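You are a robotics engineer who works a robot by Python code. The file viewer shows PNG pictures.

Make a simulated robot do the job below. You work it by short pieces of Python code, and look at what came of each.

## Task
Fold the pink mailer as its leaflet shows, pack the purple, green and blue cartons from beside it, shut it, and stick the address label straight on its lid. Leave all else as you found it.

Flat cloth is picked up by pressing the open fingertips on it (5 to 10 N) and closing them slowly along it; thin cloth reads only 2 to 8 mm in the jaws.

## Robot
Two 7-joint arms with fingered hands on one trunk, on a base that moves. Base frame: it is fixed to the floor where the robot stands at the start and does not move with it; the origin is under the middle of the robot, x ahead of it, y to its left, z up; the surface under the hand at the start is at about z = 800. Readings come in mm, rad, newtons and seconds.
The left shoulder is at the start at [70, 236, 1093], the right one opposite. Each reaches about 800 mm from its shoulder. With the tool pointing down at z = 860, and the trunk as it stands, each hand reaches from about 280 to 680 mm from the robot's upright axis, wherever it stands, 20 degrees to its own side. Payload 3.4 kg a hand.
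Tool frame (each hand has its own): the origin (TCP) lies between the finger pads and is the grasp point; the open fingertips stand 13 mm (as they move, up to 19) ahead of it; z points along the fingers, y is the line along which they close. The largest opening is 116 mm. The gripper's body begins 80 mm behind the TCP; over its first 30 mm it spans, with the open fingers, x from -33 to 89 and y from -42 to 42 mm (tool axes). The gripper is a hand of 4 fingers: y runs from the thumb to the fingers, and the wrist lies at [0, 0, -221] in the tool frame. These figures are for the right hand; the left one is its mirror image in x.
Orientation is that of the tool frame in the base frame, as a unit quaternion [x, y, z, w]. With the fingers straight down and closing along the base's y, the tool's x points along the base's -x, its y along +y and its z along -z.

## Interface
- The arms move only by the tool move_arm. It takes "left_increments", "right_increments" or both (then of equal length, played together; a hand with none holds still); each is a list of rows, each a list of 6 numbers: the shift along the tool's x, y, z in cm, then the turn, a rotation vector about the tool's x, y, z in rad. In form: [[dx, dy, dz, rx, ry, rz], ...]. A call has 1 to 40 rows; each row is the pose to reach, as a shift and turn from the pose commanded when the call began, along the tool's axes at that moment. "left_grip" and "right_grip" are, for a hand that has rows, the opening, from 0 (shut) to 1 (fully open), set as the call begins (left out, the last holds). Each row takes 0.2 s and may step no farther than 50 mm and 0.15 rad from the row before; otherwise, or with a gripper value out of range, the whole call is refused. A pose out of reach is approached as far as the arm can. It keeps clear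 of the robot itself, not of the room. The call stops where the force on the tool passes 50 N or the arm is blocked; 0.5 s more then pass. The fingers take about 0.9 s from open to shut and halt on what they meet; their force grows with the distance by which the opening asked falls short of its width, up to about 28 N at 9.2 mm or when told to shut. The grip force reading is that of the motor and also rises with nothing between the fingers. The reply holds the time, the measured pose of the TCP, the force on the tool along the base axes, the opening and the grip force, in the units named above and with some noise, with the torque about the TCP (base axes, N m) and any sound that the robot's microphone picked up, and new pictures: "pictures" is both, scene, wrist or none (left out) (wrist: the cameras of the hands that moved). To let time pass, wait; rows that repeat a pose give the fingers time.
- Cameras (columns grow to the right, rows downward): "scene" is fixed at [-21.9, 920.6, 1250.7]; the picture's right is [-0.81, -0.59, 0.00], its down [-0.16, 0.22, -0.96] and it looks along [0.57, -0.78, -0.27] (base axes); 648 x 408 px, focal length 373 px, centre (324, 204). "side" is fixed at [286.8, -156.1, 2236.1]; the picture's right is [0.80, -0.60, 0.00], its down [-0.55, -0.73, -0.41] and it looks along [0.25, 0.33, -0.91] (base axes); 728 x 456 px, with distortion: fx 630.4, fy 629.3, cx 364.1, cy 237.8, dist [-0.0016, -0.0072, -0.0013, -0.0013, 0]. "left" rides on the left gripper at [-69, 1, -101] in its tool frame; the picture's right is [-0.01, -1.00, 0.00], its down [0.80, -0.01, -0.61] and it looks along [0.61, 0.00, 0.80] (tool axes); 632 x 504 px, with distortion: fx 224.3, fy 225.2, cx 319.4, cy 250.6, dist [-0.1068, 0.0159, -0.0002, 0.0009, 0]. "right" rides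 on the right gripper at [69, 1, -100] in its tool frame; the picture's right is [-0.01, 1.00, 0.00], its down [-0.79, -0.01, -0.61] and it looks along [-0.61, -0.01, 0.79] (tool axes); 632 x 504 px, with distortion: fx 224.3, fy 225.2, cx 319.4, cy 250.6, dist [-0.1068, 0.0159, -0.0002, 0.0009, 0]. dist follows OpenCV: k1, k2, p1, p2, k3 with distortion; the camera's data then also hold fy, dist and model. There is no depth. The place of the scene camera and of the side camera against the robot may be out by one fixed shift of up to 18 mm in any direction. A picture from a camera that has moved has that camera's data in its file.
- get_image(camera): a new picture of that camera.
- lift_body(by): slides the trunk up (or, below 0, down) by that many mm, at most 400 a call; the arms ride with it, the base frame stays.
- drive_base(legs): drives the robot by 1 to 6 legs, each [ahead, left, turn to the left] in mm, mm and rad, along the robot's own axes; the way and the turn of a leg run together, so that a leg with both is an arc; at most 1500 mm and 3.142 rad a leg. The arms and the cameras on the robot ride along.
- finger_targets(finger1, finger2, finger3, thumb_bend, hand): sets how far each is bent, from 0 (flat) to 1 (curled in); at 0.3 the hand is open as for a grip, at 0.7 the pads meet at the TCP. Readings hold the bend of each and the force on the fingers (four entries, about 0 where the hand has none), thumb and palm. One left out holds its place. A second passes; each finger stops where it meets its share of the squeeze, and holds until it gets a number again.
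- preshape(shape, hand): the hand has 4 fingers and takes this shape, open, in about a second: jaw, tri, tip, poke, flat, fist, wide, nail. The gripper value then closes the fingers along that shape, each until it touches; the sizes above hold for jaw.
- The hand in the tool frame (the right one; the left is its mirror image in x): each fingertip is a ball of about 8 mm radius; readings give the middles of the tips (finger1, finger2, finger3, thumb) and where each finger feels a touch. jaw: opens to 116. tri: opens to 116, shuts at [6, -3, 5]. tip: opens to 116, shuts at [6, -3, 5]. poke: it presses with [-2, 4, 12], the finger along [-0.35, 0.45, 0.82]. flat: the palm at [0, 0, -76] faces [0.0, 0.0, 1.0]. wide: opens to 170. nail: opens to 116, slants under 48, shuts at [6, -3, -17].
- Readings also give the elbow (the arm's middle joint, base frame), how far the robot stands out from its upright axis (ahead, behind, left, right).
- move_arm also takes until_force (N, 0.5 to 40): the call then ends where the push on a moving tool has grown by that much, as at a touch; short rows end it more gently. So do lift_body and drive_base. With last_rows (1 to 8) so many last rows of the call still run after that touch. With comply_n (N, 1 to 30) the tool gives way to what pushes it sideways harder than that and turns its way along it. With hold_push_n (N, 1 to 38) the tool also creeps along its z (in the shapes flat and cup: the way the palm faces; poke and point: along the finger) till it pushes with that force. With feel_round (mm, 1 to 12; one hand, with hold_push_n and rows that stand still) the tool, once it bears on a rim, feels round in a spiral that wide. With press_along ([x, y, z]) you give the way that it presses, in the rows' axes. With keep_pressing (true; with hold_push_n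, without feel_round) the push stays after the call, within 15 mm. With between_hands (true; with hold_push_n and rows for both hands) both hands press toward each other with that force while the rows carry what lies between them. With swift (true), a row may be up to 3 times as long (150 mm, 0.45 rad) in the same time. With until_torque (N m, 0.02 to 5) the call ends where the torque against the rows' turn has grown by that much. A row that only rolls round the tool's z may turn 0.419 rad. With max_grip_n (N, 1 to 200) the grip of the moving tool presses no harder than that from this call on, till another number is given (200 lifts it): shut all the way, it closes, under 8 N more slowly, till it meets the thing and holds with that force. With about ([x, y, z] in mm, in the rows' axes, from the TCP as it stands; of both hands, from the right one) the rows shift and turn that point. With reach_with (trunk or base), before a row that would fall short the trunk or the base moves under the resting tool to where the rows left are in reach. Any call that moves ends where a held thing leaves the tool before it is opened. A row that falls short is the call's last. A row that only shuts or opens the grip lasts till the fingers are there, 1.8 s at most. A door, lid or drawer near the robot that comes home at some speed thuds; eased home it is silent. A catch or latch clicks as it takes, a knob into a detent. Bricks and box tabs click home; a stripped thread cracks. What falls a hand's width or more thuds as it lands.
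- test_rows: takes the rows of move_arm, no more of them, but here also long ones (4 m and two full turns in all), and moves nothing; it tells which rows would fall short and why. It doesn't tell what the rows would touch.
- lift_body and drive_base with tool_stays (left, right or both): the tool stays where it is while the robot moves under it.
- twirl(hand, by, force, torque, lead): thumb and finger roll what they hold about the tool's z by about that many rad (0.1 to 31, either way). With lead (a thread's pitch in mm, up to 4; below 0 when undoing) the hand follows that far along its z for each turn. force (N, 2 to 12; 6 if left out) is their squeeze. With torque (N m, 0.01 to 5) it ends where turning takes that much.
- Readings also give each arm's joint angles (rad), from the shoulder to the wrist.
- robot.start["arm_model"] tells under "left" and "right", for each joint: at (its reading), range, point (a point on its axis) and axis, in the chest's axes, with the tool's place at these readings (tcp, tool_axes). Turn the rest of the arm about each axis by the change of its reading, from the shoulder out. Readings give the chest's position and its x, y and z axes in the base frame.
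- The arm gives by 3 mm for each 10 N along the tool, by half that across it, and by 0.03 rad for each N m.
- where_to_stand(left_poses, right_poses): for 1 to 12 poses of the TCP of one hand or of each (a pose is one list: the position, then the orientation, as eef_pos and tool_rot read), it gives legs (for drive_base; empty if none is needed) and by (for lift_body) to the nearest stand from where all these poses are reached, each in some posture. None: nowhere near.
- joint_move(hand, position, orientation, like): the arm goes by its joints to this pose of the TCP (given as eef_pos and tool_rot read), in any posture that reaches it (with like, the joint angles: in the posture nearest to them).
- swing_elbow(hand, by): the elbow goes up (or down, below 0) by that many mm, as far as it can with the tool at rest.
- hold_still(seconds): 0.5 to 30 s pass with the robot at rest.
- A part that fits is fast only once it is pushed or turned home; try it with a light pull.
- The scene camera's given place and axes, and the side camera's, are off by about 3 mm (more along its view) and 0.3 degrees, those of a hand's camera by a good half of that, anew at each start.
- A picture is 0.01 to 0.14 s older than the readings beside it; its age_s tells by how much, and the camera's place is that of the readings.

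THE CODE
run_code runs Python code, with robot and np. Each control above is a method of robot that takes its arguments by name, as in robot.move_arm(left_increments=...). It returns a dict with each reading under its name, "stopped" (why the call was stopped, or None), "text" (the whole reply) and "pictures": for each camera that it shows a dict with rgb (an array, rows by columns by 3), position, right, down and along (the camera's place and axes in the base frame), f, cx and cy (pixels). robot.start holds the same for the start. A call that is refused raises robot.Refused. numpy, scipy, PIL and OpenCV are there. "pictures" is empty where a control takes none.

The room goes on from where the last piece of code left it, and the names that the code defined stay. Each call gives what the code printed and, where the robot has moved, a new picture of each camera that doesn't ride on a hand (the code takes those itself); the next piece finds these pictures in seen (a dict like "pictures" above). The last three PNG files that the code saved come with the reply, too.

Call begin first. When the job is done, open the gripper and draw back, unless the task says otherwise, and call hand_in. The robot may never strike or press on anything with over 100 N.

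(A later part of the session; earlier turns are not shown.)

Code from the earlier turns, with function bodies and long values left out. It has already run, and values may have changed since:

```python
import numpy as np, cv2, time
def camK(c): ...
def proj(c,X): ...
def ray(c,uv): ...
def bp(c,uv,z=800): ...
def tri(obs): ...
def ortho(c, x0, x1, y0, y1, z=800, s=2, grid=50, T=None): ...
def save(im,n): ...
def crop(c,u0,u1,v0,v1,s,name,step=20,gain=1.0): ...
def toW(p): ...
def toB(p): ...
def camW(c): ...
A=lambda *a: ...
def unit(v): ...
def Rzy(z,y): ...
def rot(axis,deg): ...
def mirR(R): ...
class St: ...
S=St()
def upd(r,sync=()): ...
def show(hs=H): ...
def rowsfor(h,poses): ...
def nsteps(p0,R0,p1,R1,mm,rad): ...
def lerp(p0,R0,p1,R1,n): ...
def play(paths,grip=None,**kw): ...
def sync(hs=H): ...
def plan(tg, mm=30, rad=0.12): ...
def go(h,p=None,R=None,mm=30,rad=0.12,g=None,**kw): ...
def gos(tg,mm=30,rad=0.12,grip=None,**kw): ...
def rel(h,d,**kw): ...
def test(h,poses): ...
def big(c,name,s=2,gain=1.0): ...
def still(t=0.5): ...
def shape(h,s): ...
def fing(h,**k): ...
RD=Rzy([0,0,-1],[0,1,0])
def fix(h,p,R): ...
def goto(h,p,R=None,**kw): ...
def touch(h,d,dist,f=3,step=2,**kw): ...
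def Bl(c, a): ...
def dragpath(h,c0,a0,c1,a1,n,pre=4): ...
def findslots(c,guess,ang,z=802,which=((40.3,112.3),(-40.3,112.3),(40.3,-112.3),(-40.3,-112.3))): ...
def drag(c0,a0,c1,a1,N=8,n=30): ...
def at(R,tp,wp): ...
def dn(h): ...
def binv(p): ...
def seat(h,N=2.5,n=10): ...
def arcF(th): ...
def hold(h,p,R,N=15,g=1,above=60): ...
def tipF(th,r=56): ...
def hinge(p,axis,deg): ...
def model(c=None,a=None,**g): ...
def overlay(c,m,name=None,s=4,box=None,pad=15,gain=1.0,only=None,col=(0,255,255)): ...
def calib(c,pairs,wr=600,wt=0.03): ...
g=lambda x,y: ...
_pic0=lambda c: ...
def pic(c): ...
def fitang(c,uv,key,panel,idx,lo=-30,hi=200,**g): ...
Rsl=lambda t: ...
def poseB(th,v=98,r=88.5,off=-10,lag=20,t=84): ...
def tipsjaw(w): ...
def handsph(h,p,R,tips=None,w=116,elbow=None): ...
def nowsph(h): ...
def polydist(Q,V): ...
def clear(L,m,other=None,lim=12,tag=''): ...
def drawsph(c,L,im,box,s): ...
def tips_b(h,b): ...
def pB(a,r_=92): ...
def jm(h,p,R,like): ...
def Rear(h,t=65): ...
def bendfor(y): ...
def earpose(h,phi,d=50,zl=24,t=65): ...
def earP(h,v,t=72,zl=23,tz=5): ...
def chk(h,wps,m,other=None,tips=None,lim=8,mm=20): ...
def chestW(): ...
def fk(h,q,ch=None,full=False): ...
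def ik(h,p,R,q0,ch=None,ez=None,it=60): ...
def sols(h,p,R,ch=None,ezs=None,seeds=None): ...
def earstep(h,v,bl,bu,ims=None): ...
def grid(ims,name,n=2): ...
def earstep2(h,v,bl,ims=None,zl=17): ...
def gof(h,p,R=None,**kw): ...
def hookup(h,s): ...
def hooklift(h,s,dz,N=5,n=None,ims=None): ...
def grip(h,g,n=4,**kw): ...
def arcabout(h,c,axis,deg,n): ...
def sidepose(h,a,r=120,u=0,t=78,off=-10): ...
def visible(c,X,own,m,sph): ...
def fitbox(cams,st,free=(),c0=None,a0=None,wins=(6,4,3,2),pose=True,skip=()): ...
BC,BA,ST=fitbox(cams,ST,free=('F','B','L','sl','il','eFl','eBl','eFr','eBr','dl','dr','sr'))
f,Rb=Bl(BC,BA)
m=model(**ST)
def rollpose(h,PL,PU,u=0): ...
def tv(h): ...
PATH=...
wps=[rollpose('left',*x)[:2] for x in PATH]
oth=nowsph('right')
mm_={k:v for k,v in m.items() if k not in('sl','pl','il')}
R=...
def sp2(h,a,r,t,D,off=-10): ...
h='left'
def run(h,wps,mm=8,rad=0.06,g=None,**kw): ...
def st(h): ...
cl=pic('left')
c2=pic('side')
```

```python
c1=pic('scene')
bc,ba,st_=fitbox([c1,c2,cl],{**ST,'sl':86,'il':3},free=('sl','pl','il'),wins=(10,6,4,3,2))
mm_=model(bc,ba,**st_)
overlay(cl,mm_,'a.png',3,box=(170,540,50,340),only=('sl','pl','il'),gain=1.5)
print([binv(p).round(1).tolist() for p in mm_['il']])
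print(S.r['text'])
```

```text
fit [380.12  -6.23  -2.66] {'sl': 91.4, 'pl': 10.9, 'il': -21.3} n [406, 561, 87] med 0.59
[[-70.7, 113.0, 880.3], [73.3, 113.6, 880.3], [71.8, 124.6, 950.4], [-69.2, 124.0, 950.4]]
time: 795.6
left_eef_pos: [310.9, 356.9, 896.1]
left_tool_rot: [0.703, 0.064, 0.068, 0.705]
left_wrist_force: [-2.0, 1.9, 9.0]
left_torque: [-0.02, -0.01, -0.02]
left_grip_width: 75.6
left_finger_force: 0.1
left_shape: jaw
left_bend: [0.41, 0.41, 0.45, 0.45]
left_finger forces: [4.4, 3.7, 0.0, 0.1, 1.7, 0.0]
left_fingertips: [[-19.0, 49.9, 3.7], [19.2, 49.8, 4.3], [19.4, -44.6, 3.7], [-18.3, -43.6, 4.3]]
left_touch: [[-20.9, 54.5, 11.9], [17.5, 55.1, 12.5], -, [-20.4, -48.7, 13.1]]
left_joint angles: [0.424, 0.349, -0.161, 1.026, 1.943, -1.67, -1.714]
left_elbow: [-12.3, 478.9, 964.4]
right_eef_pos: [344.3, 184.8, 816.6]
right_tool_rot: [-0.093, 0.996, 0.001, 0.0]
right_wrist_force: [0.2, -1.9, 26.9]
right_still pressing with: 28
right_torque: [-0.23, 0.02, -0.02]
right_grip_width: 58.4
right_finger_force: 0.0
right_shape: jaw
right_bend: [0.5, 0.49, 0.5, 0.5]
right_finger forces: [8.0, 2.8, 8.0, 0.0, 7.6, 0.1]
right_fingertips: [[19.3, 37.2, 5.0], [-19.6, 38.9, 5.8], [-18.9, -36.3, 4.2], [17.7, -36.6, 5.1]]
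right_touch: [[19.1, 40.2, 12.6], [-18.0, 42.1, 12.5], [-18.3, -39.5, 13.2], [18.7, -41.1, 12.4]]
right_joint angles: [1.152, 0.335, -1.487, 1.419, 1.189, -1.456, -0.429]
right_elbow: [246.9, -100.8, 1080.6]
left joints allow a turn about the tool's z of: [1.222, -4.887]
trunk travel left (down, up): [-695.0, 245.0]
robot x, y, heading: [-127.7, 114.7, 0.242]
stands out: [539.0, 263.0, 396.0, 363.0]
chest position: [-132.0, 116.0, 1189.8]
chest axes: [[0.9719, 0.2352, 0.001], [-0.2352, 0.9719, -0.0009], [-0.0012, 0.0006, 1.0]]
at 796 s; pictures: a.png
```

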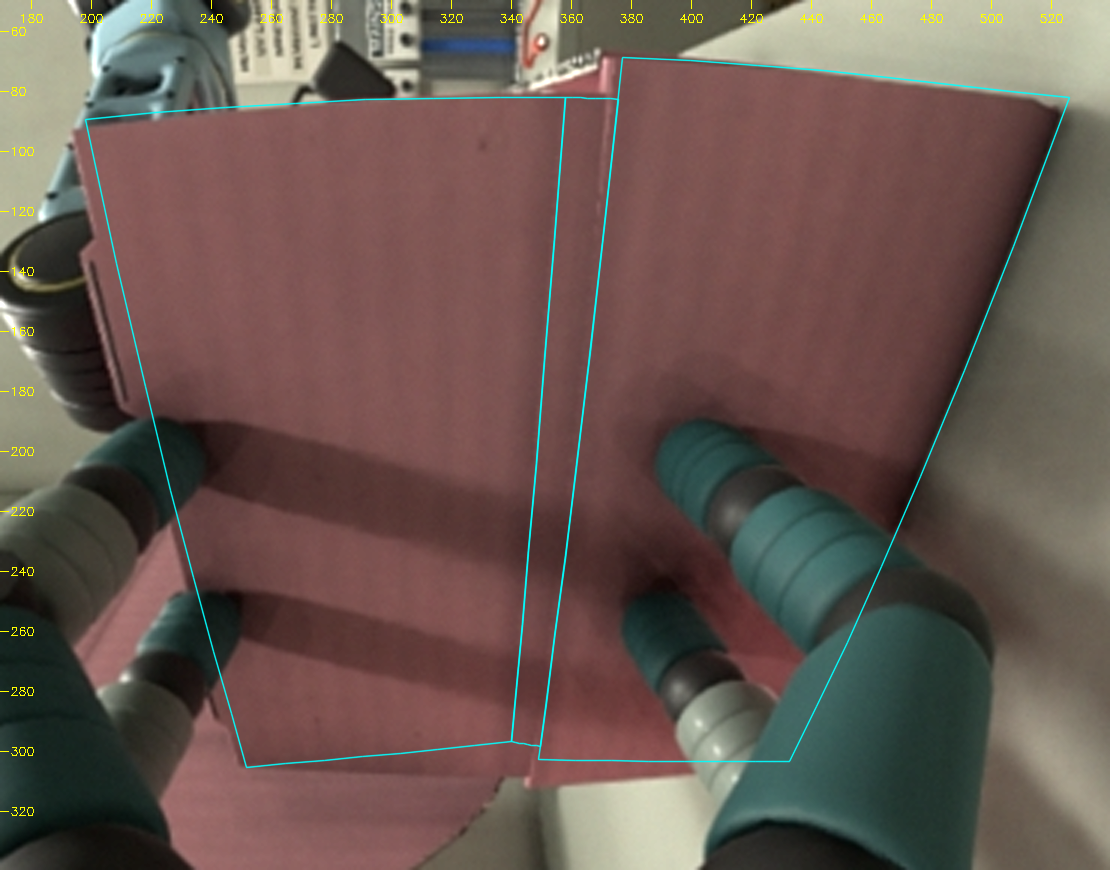

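```python
def step(h,PL,PU,g=False,mm=6,u=0,**kw):
    p,R,g_,t=rollpose(h,PL,PU,u); r=run(h,[(p,R)],mm=mm,g=g_ if g else None,**kw); st(h); return r
step(h,(131,59),(131,145))
step(h,(129,59),(138,145))
step(h,(128.5,46),(137,132))
step(h,(128.5,46),(126,132))
print(S.r['left_touch'])
cl=pic('left'); big(cl,'a.png',gain=1.3)
```

```text
left F [-1.   1.5  6.7] err [0.1 0.8 2.9] w 71.4 ff [4.4, 3.4, 0.1, 0.0, 1.5, 0.0] tips [[-19.6, 131.1, 146.2], [18.0, 131.1, 146.8], [19.7, 133.1, 60.4], [-18.0, 132.5, 61.2]]
left F [0.5 2.1 4.2] err [0.2 1.9 2.7] w 70.5 ff [2.4, 2.3, 0.1, 0.0, 2.0, 0.0] tips [[-19.4, 139.0, 145.9], [18.2, 139.0, 146.4], [19.8, 132.2, 60.3], [-17.9, 131.7, 61.2]]
left F [-0.6  2.1 12.4] err [0.2 1.1 5. ] w 74.3 ff [7.8, 5.9, 0.1, 0.0, 0.0, 0.0] tips [[-18.3, 140.2, 144.2], [18.4, 140.4, 145.8], [19.9, 130.3, 49.7], [-18.1, 130.1, 50.3]]
  OFF left [0.5 1.9 8. ]
left F [ 1.5  1.4 23.7] err [0.4 1.9 8. ] w 74.7 ff [12.8, 11.7, 0.1, 0.0, 0.0, 0.0] tips [[-18.2, 128.8, 146.0], [18.6, 130.0, 145.4], [20.1, 131.2, 52.6], [-16.8, 130.3, 52.6]]
[[-19.9, 53.8, 12.5], [17.0, 54.6, 11.1], None, None]
at 800 s; pictures: scene, side, a.png
```

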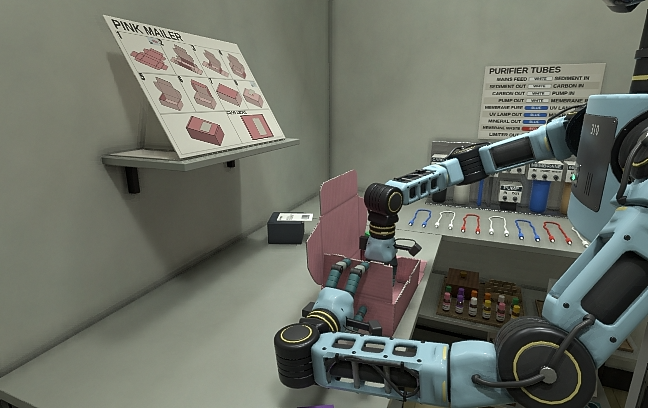

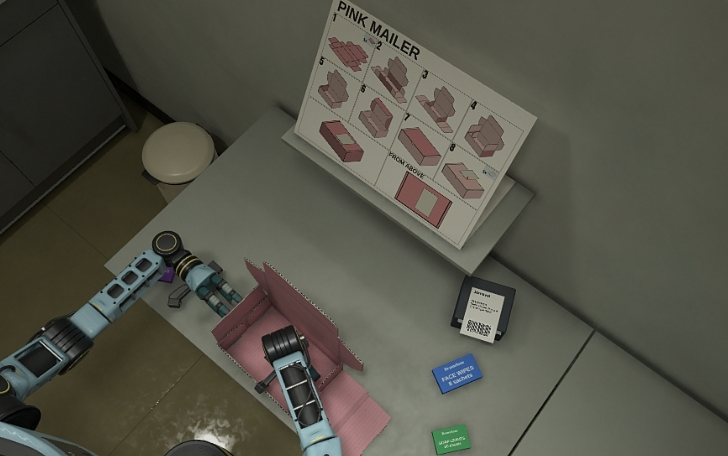

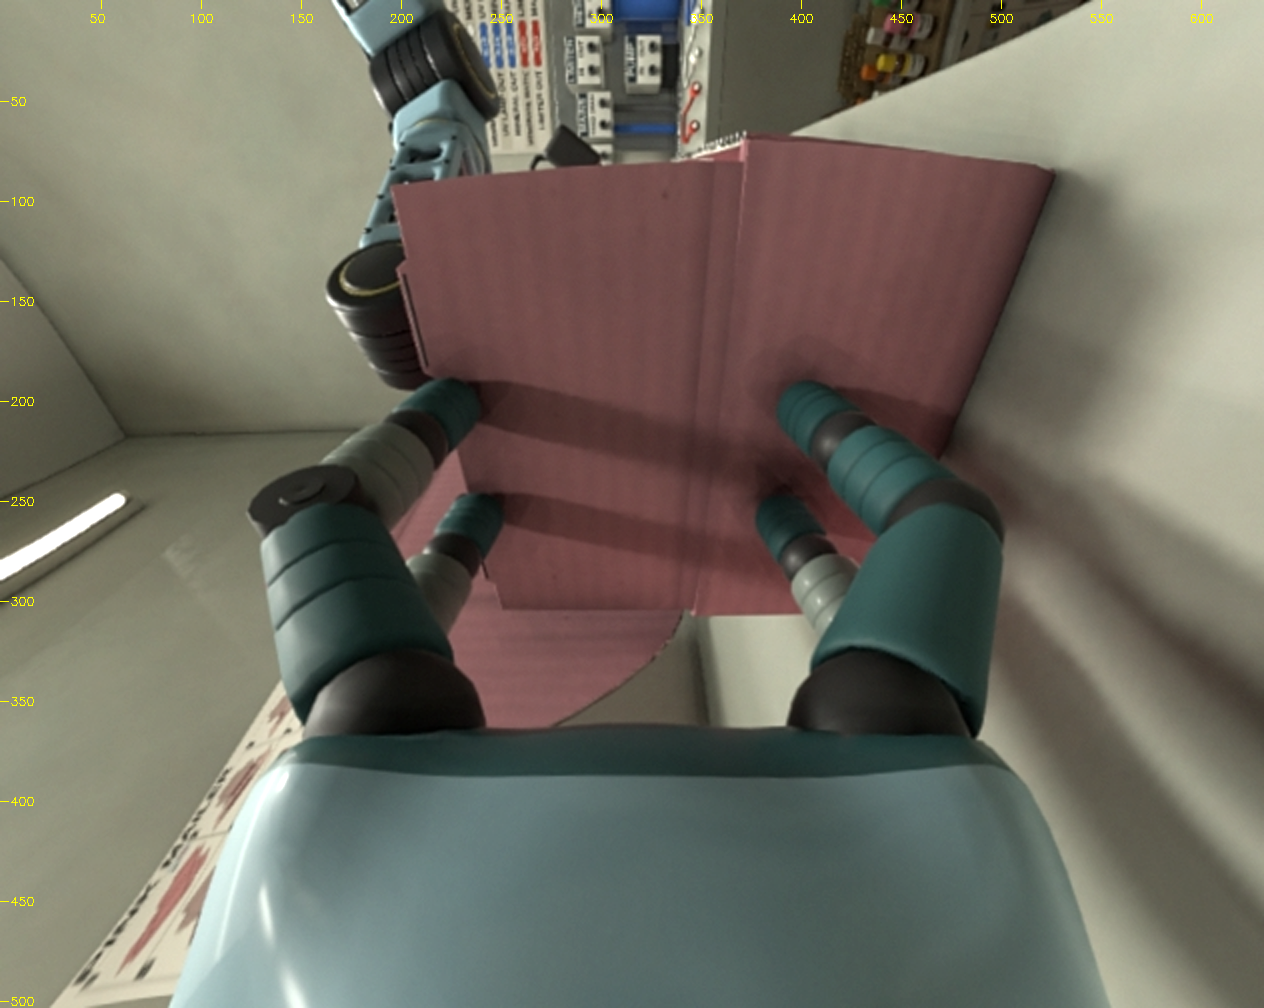

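```python
step(h,(129,65),(130,151))
step(h,(128,65),(152,148))
print(S.r['left_touch'])
```

```text
left F [-1.6  0.9 12.9] err [0.2 1.4 5. ] w 65.6 ff [7.2, 6.1, 0.2, 0.1, 0.0, 0.1] tips [[-18.7, 132.9, 147.8], [18.7, 133.0, 146.5], [19.7, 131.2, 68.4], [-17.2, 130.5, 68.7]]
left F [-0.3  1.4 -0.7] err [2.4 0.4 3.8] w 73.1 ff [0.0, 0.0, 0.1, 0.0, 1.3, 0.0] tips [[-16.9, 151.8, 151.1], [21.3, 153.0, 152.6], [22.1, 129.5, 67.1], [-15.2, 128.4, 67.6]]
[None, None, None, [-21.2, -49.3, 12.9]]
at 803 s; pictures: scene, side
```

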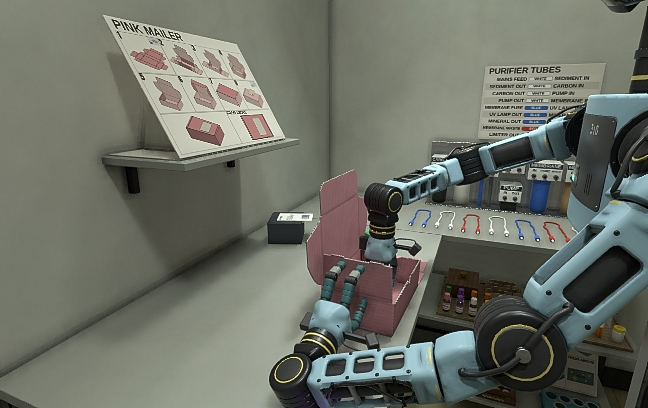

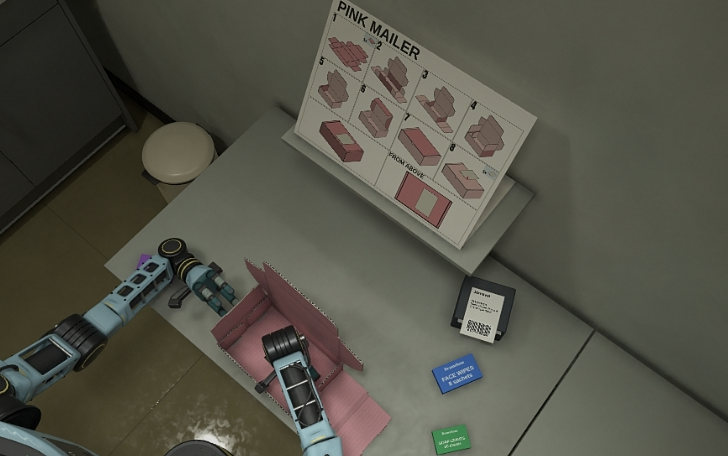

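```python
c1=pic('scene');c2=pic('side'); crop(c1,240,400,330,408,6,'a.png')
step(h,(128,68),(142,153))
step(h,(128,66),(139,132),g=True)
step(h,(128,62),(125,128))
print(S.r['left_touch']); show('left')
c1=pic('scene');c2=pic('side'); crop(c2,100,320,220,380,5,'b.png')
cl=pic('left'); big(cl,'c.png',gain=1.3)
```

```text
left F [-0.4  0.8 -0.6] err [0.1 1.2 1. ] w 70.9 ff [0.0, 0.0, 1.1, 0.0, 0.1, 0.0] tips [[-19.1, 143.1, 153.4], [19.2, 144.0, 154.9], [18.4, 128.4, 67.6], [-18.1, 129.5, 67.3]]
  STOPPED: stopped in row 2 (left hand): the held thing left the tool; the commanded pose is now the measured one
left F [ 1.   4.6 -0.9] err [ 1.1  0.6 -0.1] w 53.5 ff [0.0, 0.1, 0.0, 0.1, 4.2, 0.0] tips [[-17.8, 139.5, 131.8], [20.6, 139.6, 131.6], [20.7, 129.0, 66.7], [-18.3, 128.0, 63.6]]
left F [0.6 0.5 0.5] err [ 2.6  0.  -0.7] w 50.2 ff [0.0, 0.0, 1.1, 0.0, 0.0, 0.1] tips [[-16.3, 125.2, 127.6], [22.1, 125.1, 127.4], [22.2, 128.1, 61.7], [-16.8, 129.1, 61.7]]
[None, None, [17.3, -36.5, 14.5], None]
left p [387.7 126.3 895.5] err [ 2.6 -0.1 -0.7] z [-0.05 -1.   -0.04] y [-0.   -0.04  1.  ] F [0.6 0.5 0.5] w 50.2 ff [0.0, 0.0, 1.1, 0.0, 0.0, 0.1]
    q [ 0.42  0.36 -0.18  1.08  1.92 -1.64 -1.68] elb [ 97. 328. 962.] bend [0.53, 0.53, 0.53, 0.52] t 808.8
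at 809 s; pictures: scene, side, a.png, b.png, c.png
```

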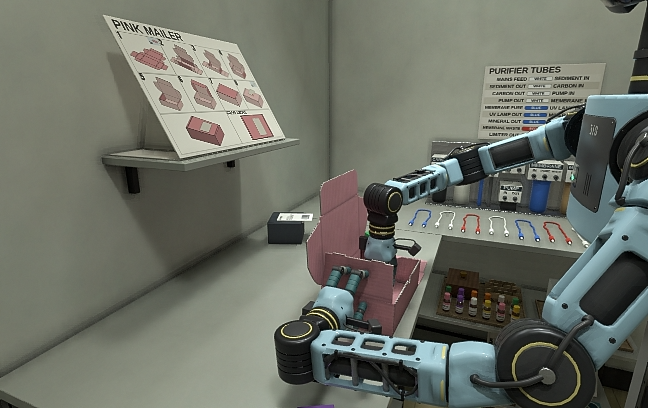

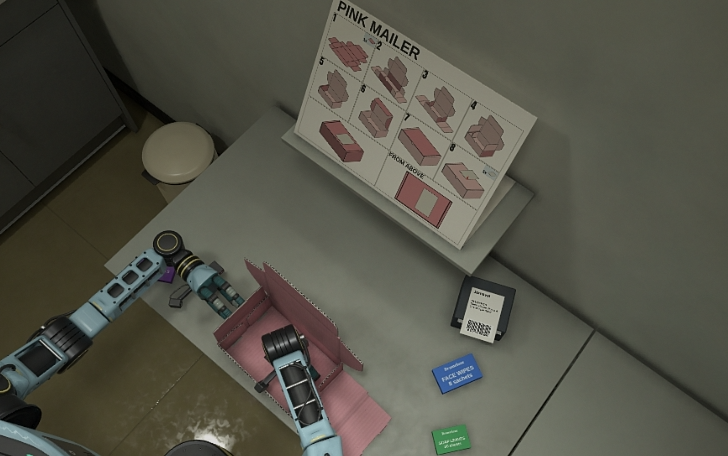

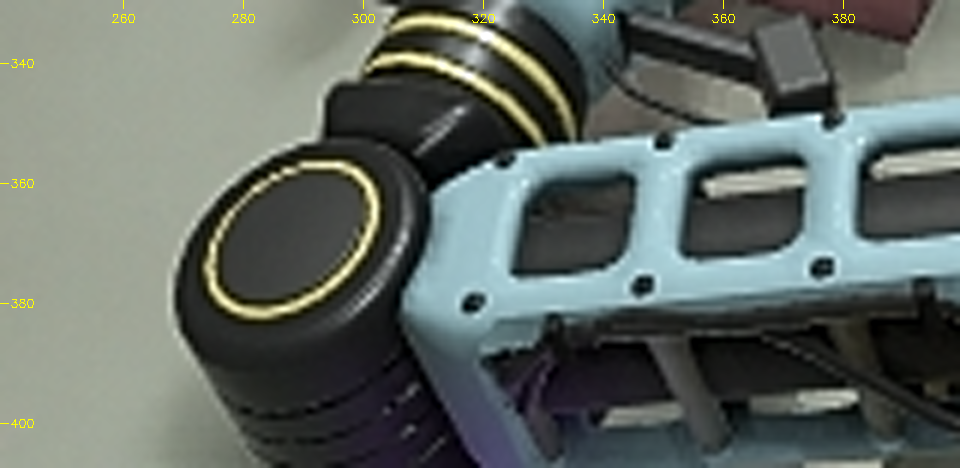

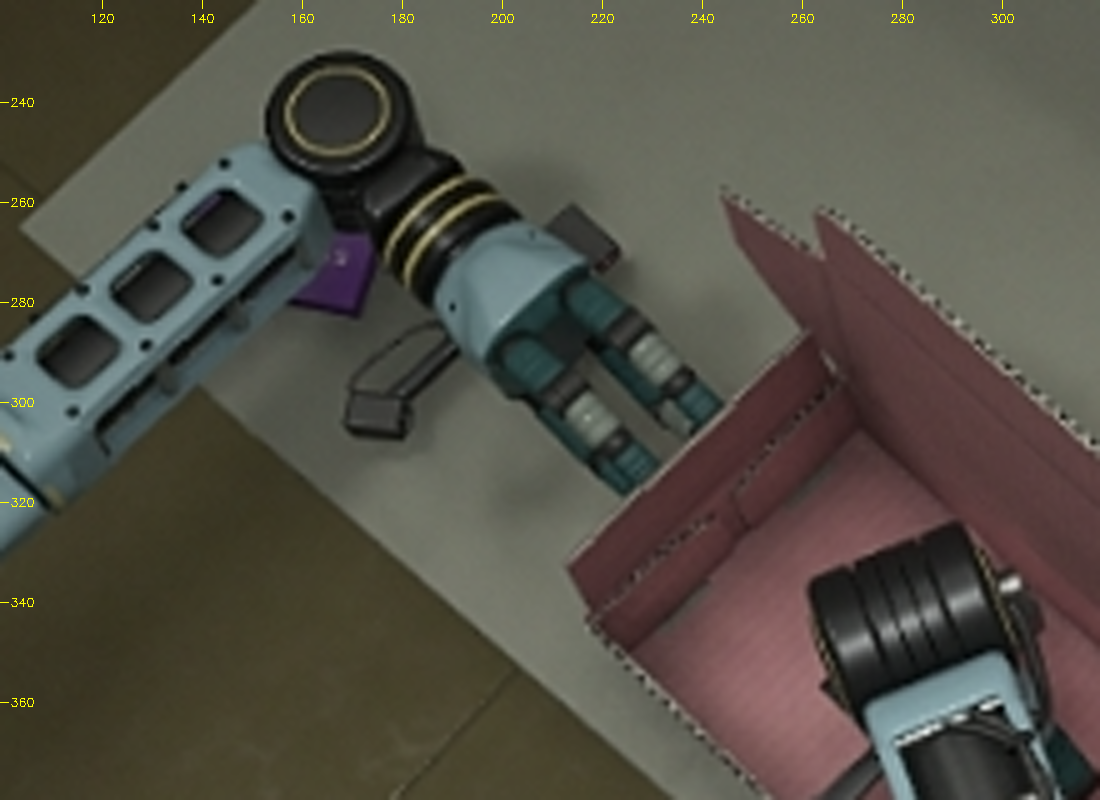

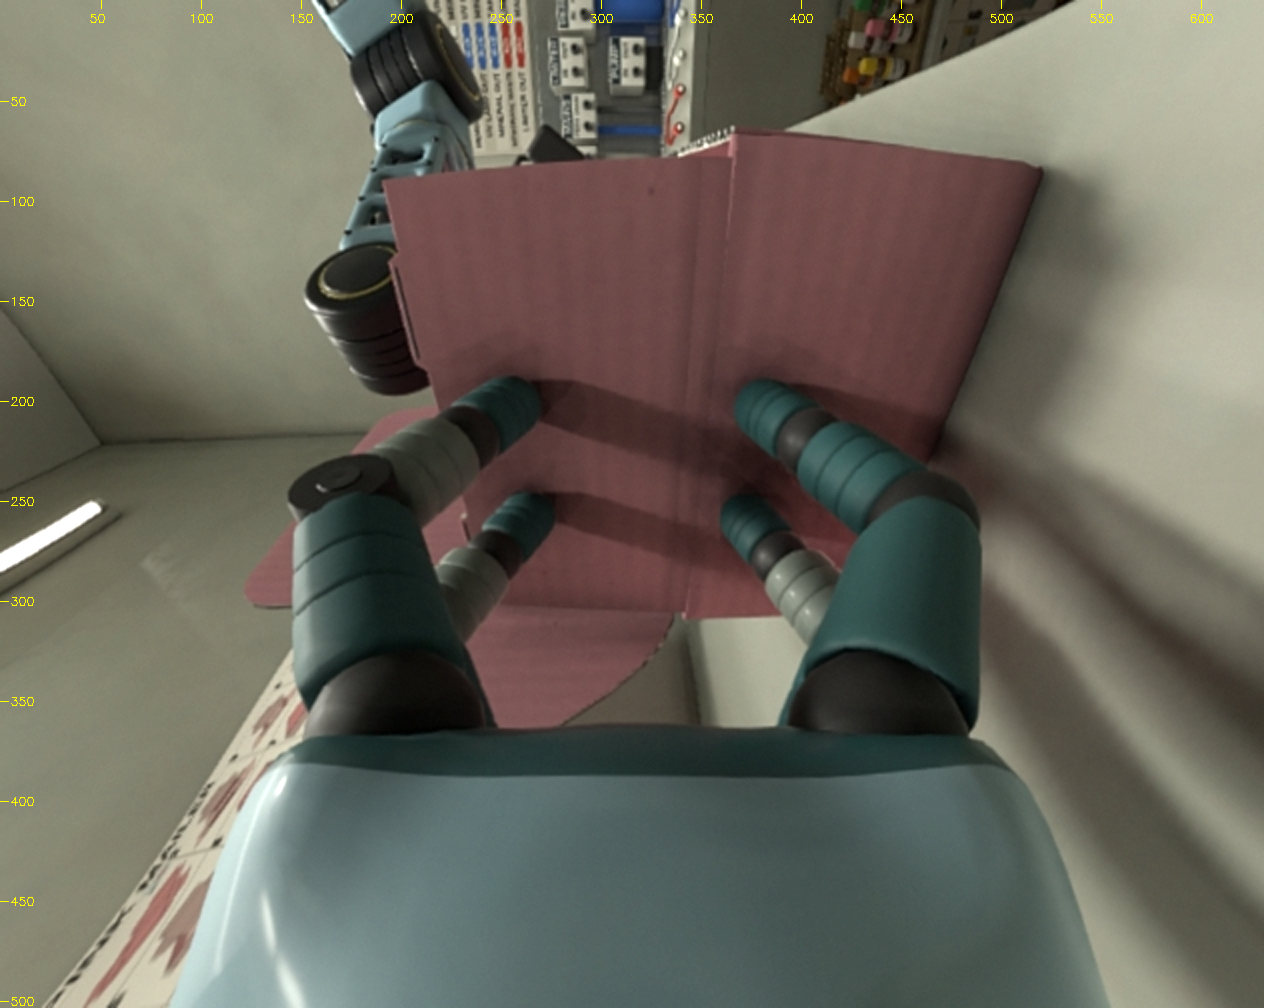

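```python
def lowz(PU,D,v=127.5): return (v,PU[1]-np.sqrt(D*D-(v-PU[0])**2))
step(h,(129,52),(124,130),g=True)
for PU in [(108,128),(92,122),(78,112),(66,97)]:
    step(h,lowz(PU,78,128 if PU[0]>90 else 127.5),PU)
    if np.linalg.norm(S.F[h])>10: break
st('right')
c1=pic('scene');c2=pic('side'); crop(c2,170,340,240,400,6,'b.png'); crop(c1,290,430,200,350,7,'a.png')
cl=pic('left'); big(cl,'c.png',gain=1.3)
```

```text
left F [ 0.2  1.1 -0.4] err [ 1.5 -0.7 -0. ] w 62.5 ff [0.4, 0.1, 0.0, 0.0, 0.1, 0.0] tips [[-17.4, 122.7, 129.8], [19.7, 123.1, 130.0], [20.6, 128.7, 50.2], [-17.5, 128.8, 51.5]]
left F [0.  1.8 0.3] err [-0.4  1.2  0.6] w 62.7 ff [0.6, 0.7, 0.1, 0.0, 0.0, 0.1] tips [[-19.5, 109.2, 129.3], [17.8, 108.9, 128.6], [19.7, 129.7, 53.1], [-19.4, 129.8, 52.8]]
left F [0.3 1.7 1.4] err [-0.6 -0.1  0.7] w 62.2 ff [2.1, 0.2, 0.1, 0.0, 0.0, 0.0] tips [[-19.6, 91.6, 123.3], [17.8, 91.8, 122.7], [19.3, 128.2, 53.4], [-19.8, 128.4, 53.2]]
left F [-0.4  1.1  0.6] err [2.  0.8 0.6] w 62.2 ff [0.6, 1.5, 0.0, 0.0, 0.0, 0.0] tips [[-17.6, 79.6, 113.2], [20.3, 78.7, 112.6], [22.0, 128.6, 52.2], [-17.1, 128.9, 52.1]]
left F [-0.2  1.   1.6] err [ 1.2 -0.3  0.3] w 62.3 ff [1.3, 0.8, 0.0, 0.1, 0.1, 0.1] tips [[-17.9, 65.6, 97.2], [19.5, 65.6, 97.3], [21.2, 127.4, 49.3], [-17.9, 127.8, 49.3]]
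right F [-0.7  0.2 27.8] err [-0.   0.5  1.1] w 57.7 ff [11.0, 3.9, 6.6, 0.1, 6.5, 0.0] tips [[-18.3, 1.6, 11.3], [20.0, 0.9, 11.1], [20.4, 74.7, 11.5], [-18.6, 75.3, 12.0]]
at 815 s; pictures: scene, side, b.png, a.png, c.png
```

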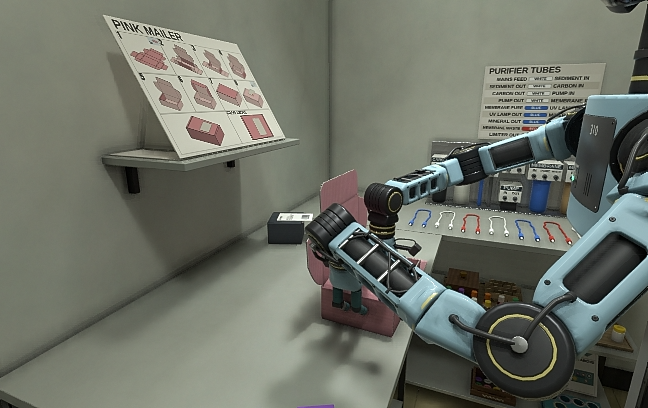

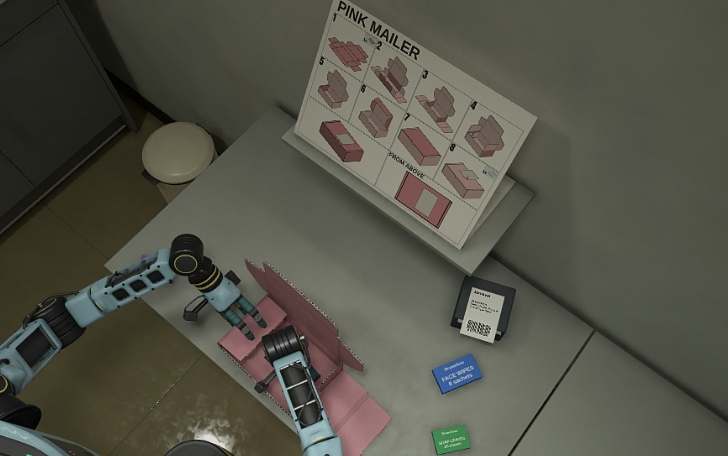

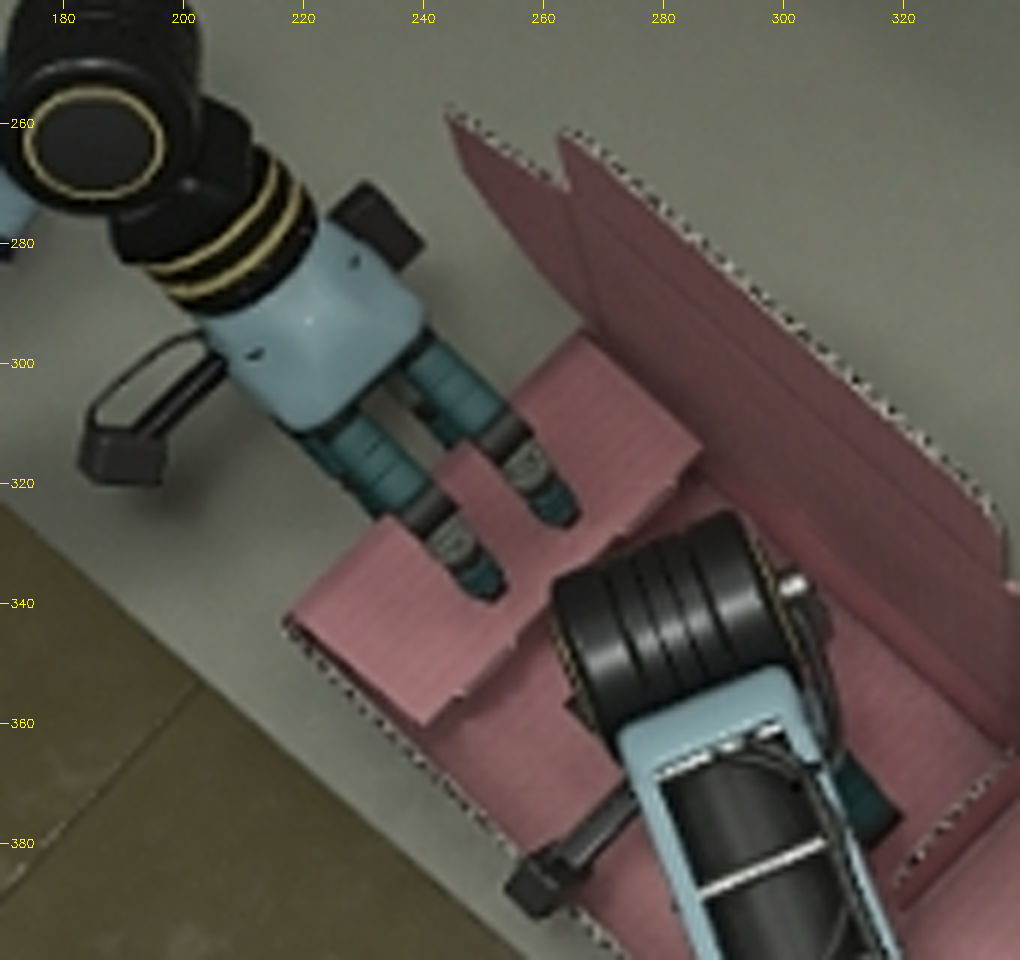

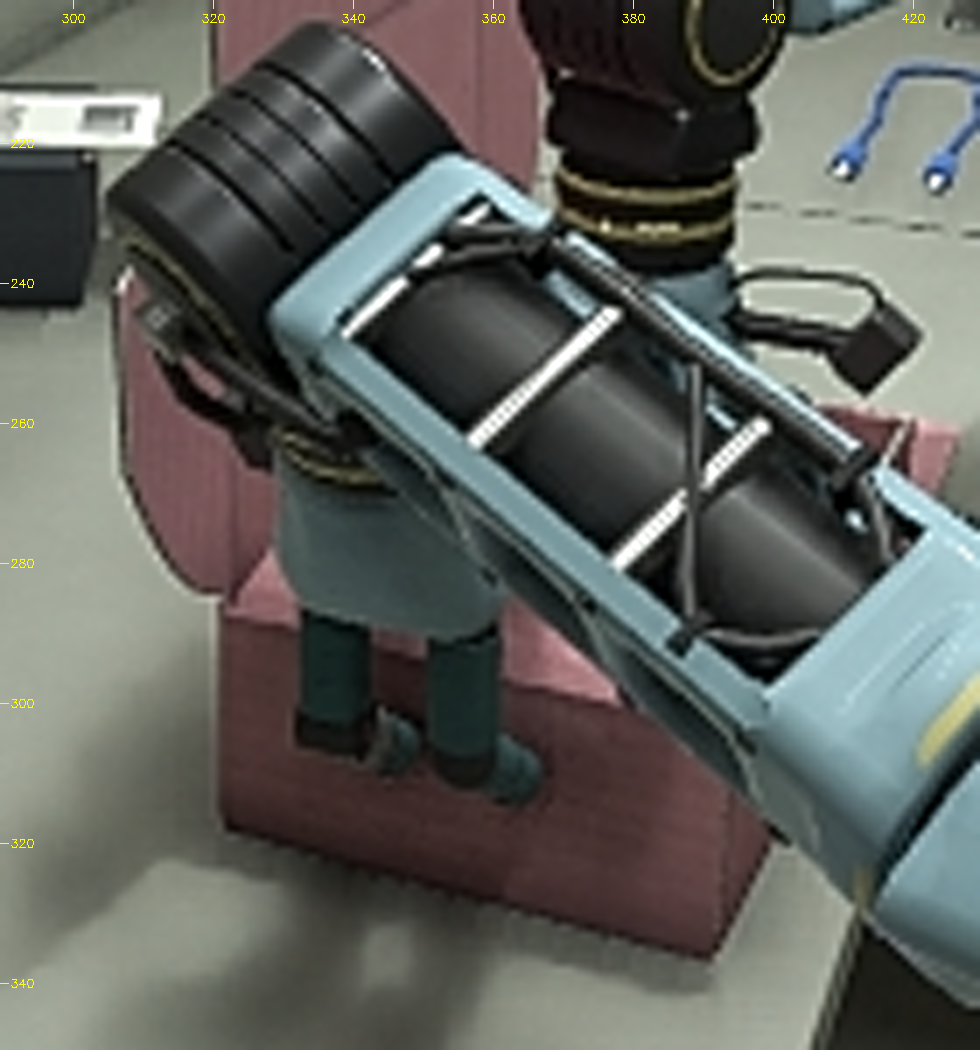

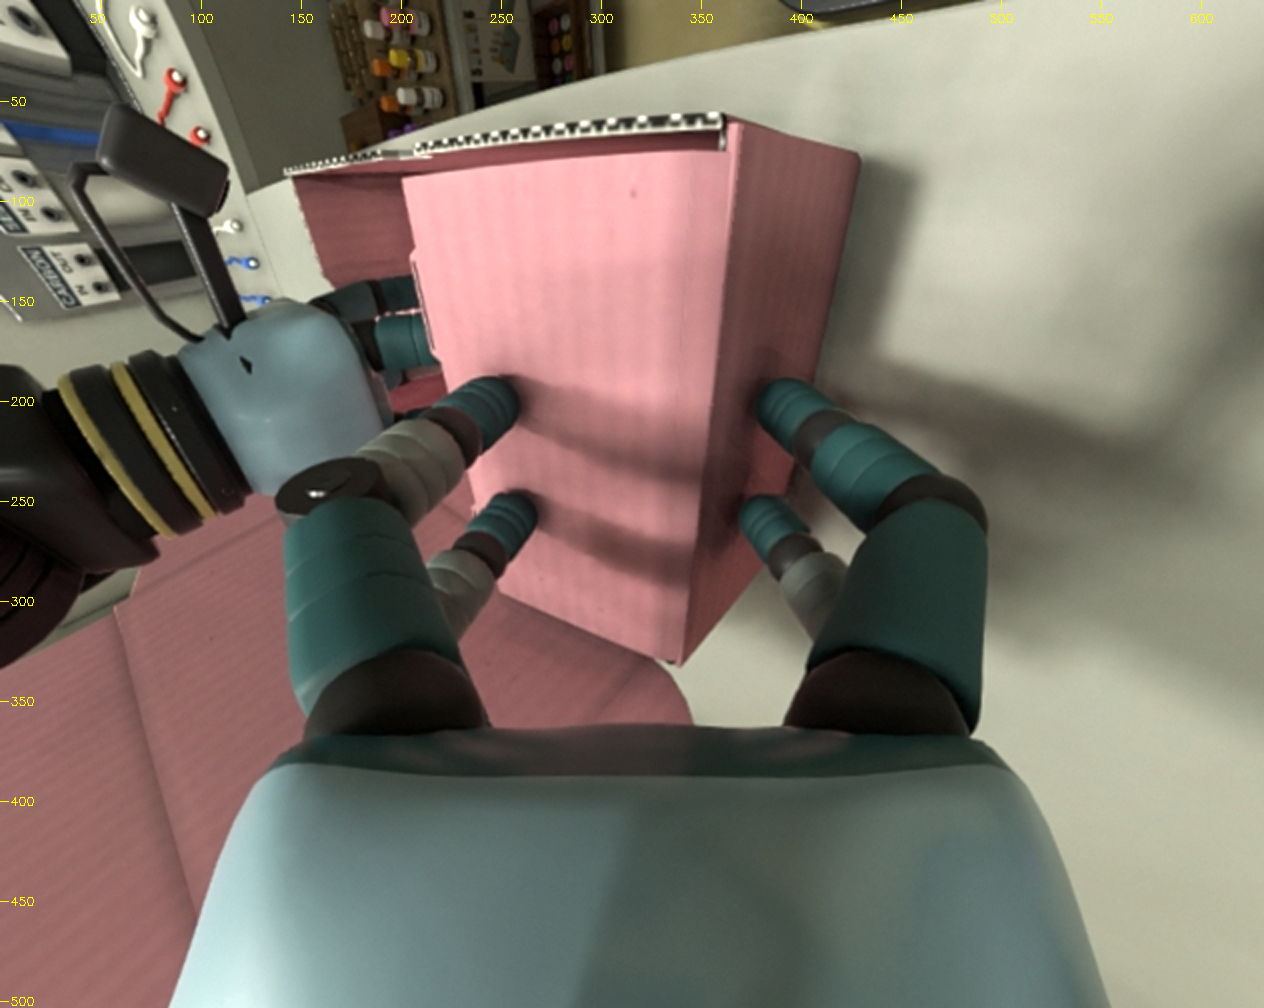

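```python
def step2(h,PL,PU,**kw):
    # move first (fingers as they are, centre shifted), then set the opening
    p,R,g_,t=rollpose(h,PL,PU); r=run(h,[(p,R)],mm=5,**kw); grip(h,g_,2); st(h)
for PU in [(60,80),(58,64)]:
    step(h,lowz(PU,78,127.5),PU)
    if np.linalg.norm(S.F[h])>10: break
else:
    step(h,(127.5,33),(60,50),g=True)
    show('left')
st('right')
c1=pic('scene');c2=pic('side'); crop(c2,170,340,240,400,6,'b.png'); crop(c1,290,430,160,350,6,'a.png')
cl=pic('left'); big(cl,'c.png',gain=1.1)
```

```text
left F [-0.5  1.7  2. ] err [ 0.4 -1.6  0.4] w 62.0 ff [0.4, 1.6, 0.1, 0.0, 0.3, 0.1] tips [[-18.6, 57.9, 82.1], [18.7, 58.3, 80.3], [20.4, 126.3, 41.4], [-18.7, 126.6, 41.4]]
left F [-0.1  1.1  1.6] err [-0.2 -1.9 -0.1] w 61.9 ff [0.9, 0.7, 0.1, 0.1, 0.2, 0.0] tips [[-19.3, 55.1, 63.8], [18.1, 55.9, 63.7], [19.9, 126.0, 28.8], [-18.5, 126.3, 29.3]]
left F [-0.5  2.1  2.1] err [ 0.8  0.3 -0.3] w 50.8 ff [0.8, 0.6, 0.4, 0.0, 0.4, 0.0] tips [[-18.0, 63.7, 49.9], [19.0, 63.1, 49.7], [19.5, 127.4, 33.1], [-18.5, 127.0, 32.9]]
left p [384.1  90.1 847. ] err [ 0.8  0.2 -0.3] z [-0.01 -0.25 -0.97] y [-0.05 -0.97  0.25] F [-0.4  2.2  2.1] w 50.8 ff [0.8, 0.6, 0.4, 0.0, 0.4, 0.0]
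    q [ 0.71  0.43 -0.79  1.59  0.97 -1.66 -0.85] elb [ 153.  331. 1005.] bend [0.54, 0.53, 0.52, 0.52] t 818.8
right F [ 0.9  0.5 27.5] err [0.  0.2 1. ] w 58.9 ff [8.8, 3.3, 2.3, 0.1, 12.8, 0.0] tips [[-17.4, 1.3, 10.7], [19.3, -0.4, 11.0], [19.3, 76.7, 11.9], [-19.0, 75.5, 11.3]]
at 819 s; pictures: scene, side, b.png, a.png, c.png
```

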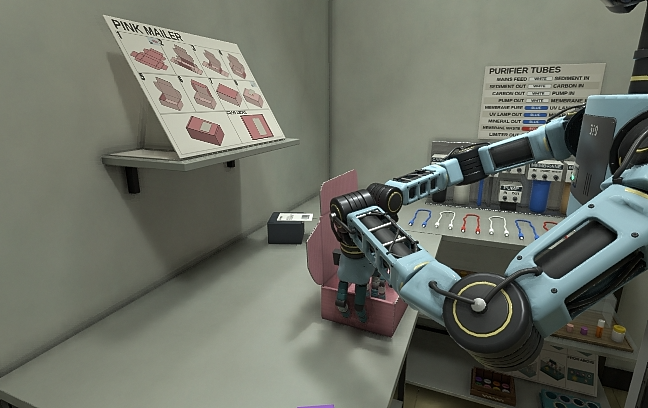

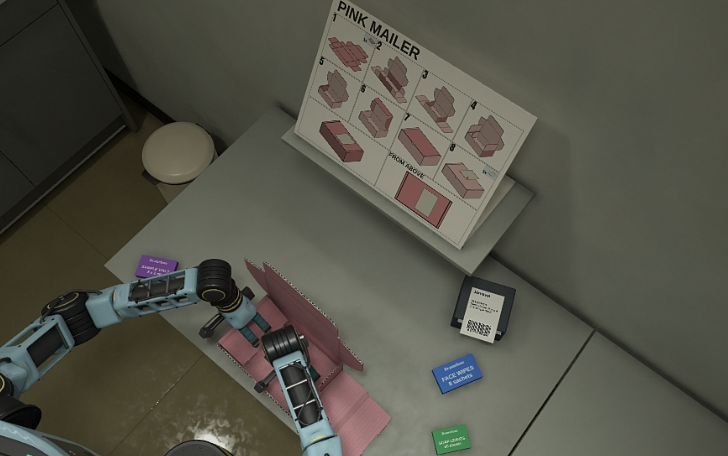

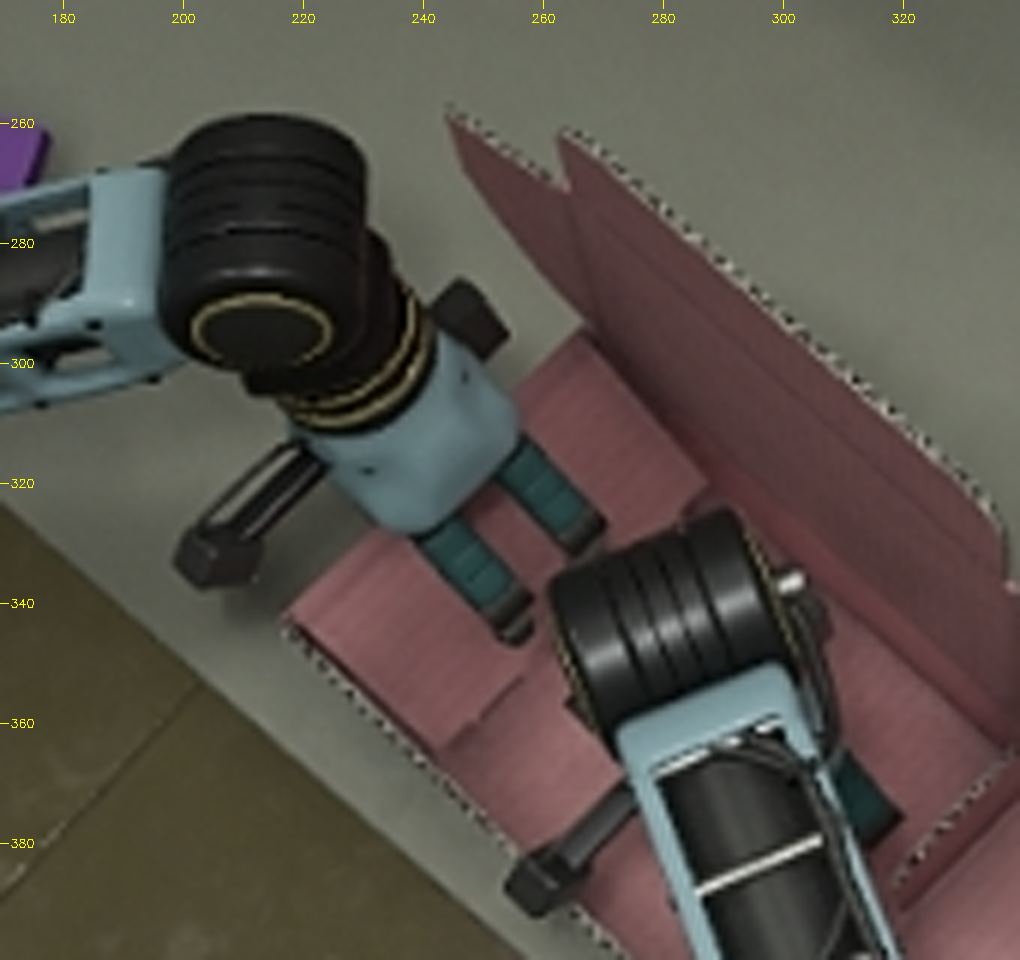

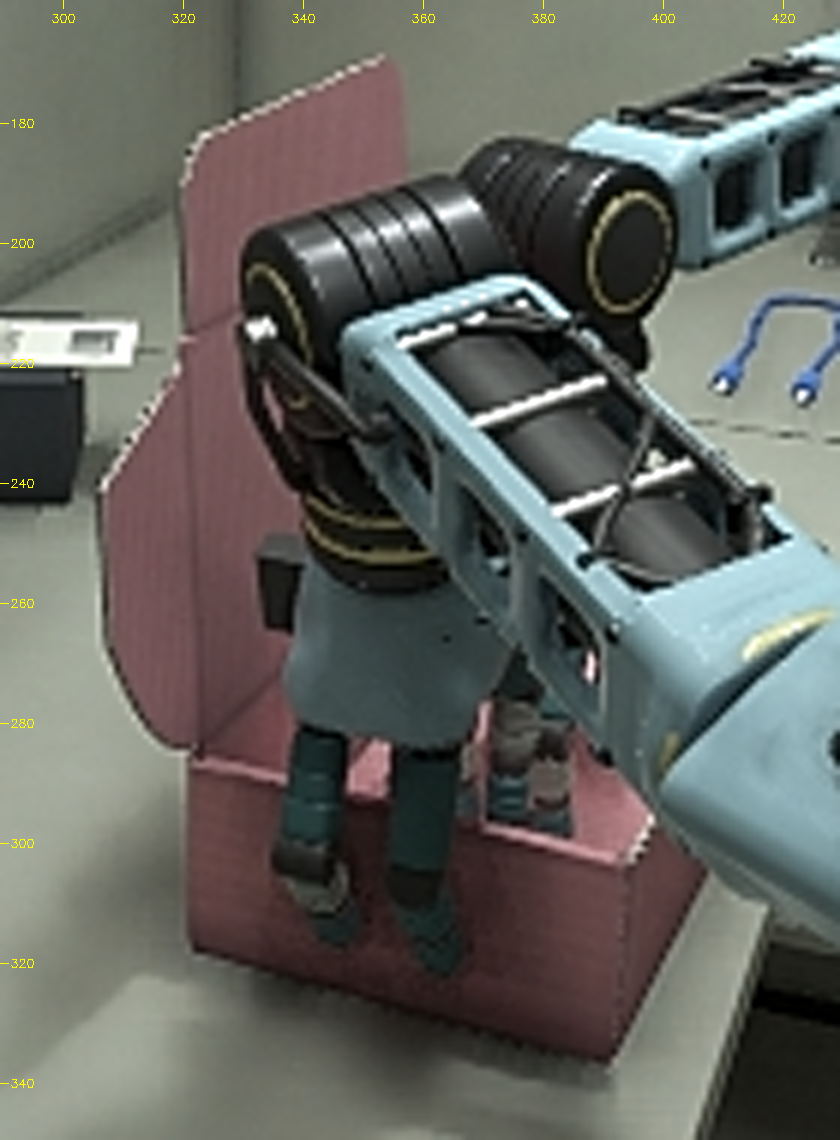

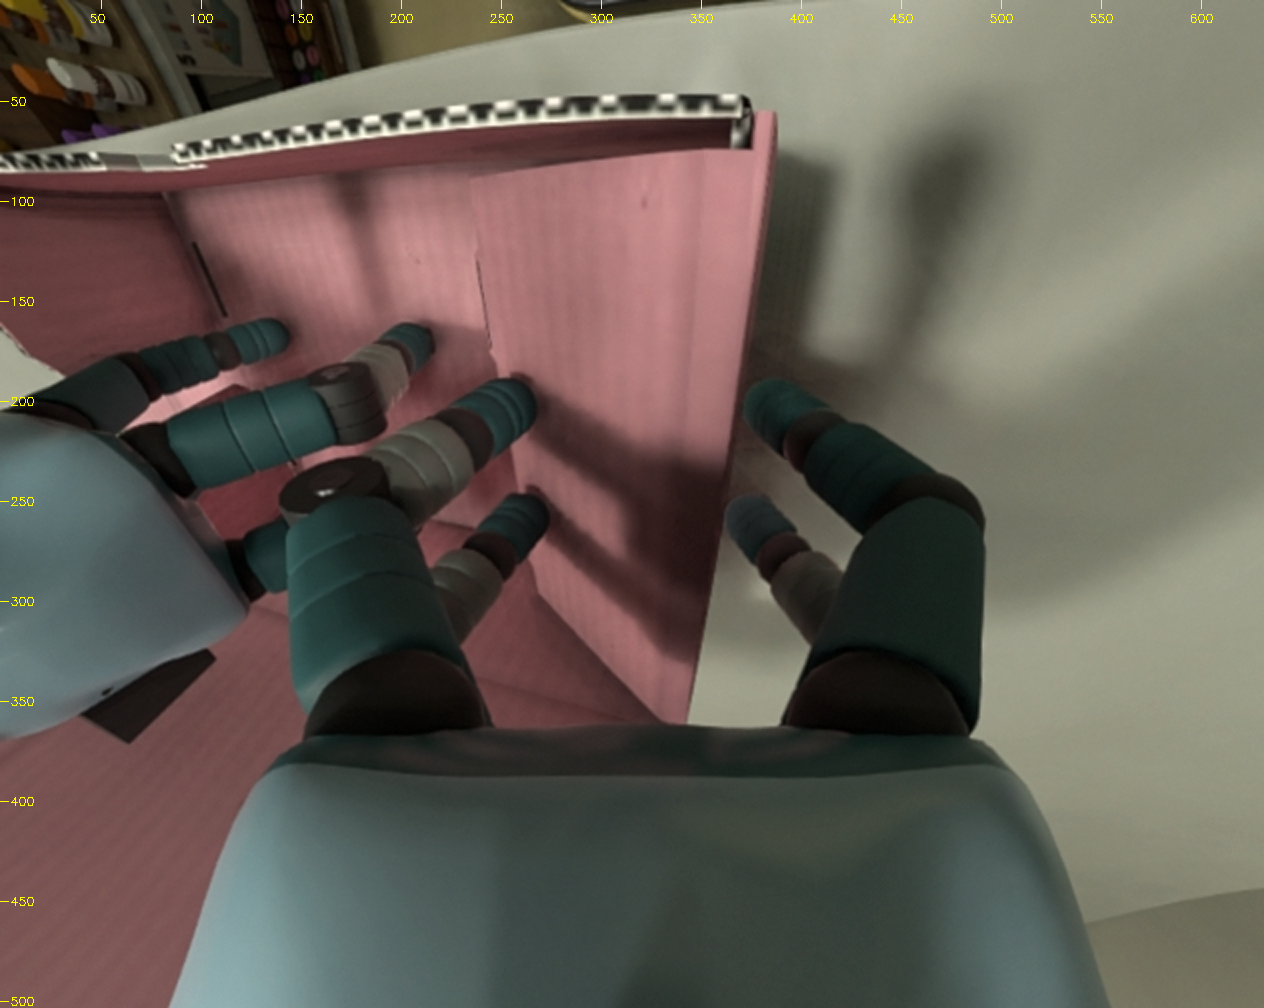

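```python
for PL,PU in [((127,27),(68,36)),((127,23),(77,26)),((127,20),(87,21))]:
    step2(h,PL,PU)
    if np.linalg.norm(S.F[h])>10: break
show('left');st('right')
c1=pic('scene');c2=pic('side'); crop(c2,170,340,240,400,6,'b.png')
cl=pic('left'); big(cl,'c.png',gain=1.1); cr=pic('right'); big(cr,'a.png',gain=1.2)
```

```text
STOPPED: stopped in row 1 (left hand): the held thing left the tool; the commanded pose is now the measured one
left F [0.1 0.2 1.9] err [0.5 2.1 0.4] w 43.3 ff [0.9, 0.8, 0.0, 0.0, 0.0, 0.0] tips [[-17.9, 69.5, 36.9], [19.9, 68.6, 36.8], [19.3, 128.5, 27.1], [-18.2, 128.3, 28.1]]
left F [ 0.4 -0.9  1.6] err [ 0.6  0.6 -1.2] w 33.2 ff [0.7, 1.1, 0.5, 0.0, 0.1, 0.0] tips [[-18.1, 78.5, 26.1], [19.3, 78.5, 25.7], [19.2, 125.2, 23.1], [-18.4, 126.5, 22.5]]
  STOPPED: stopped in row 2 (left hand): the held thing left the tool; the commanded pose is now the measured one
left F [-0.6  2.9  0.7] err [0.3 2.9 0.5] w 24.8 ff [0.4, 0.1, 2.0, 0.0, 1.4, 0.0] tips [[-18.6, 94.1, 22.8], [19.4, 93.9, 22.8], [19.1, 125.8, 22.2], [-18.9, 126.2, 22.5]]
left p [384.3 104.9 827. ] err [0.5 2.8 0.5] z [ 0.   -0.02 -1.  ] y [-0.05 -1.    0.02] F [-0.4  2.9  0.7] w 24.8 ff [0.4, 0.1, 2.0, 0.0, 1.4, 0.0]
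    q [ 0.77  0.38 -0.92  1.53  0.83 -1.74 -0.79] elb [ 162.  315. 1009.] bend [0.65, 0.65, 0.64, 0.62] t 828.4
right F [-1.7 -1.5 27.8] err [0.6 0.4 1.8] w 58.3 ff [7.3, 5.8, 3.9, 0.1, 11.5, 0.0] tips [[-17.2, 1.4, 11.2], [20.4, 1.6, 11.5], [19.6, 75.9, 12.2], [-17.6, 76.0, 11.0]]
at 828 s; pictures: scene, side, b.png, c.png, a.png
```

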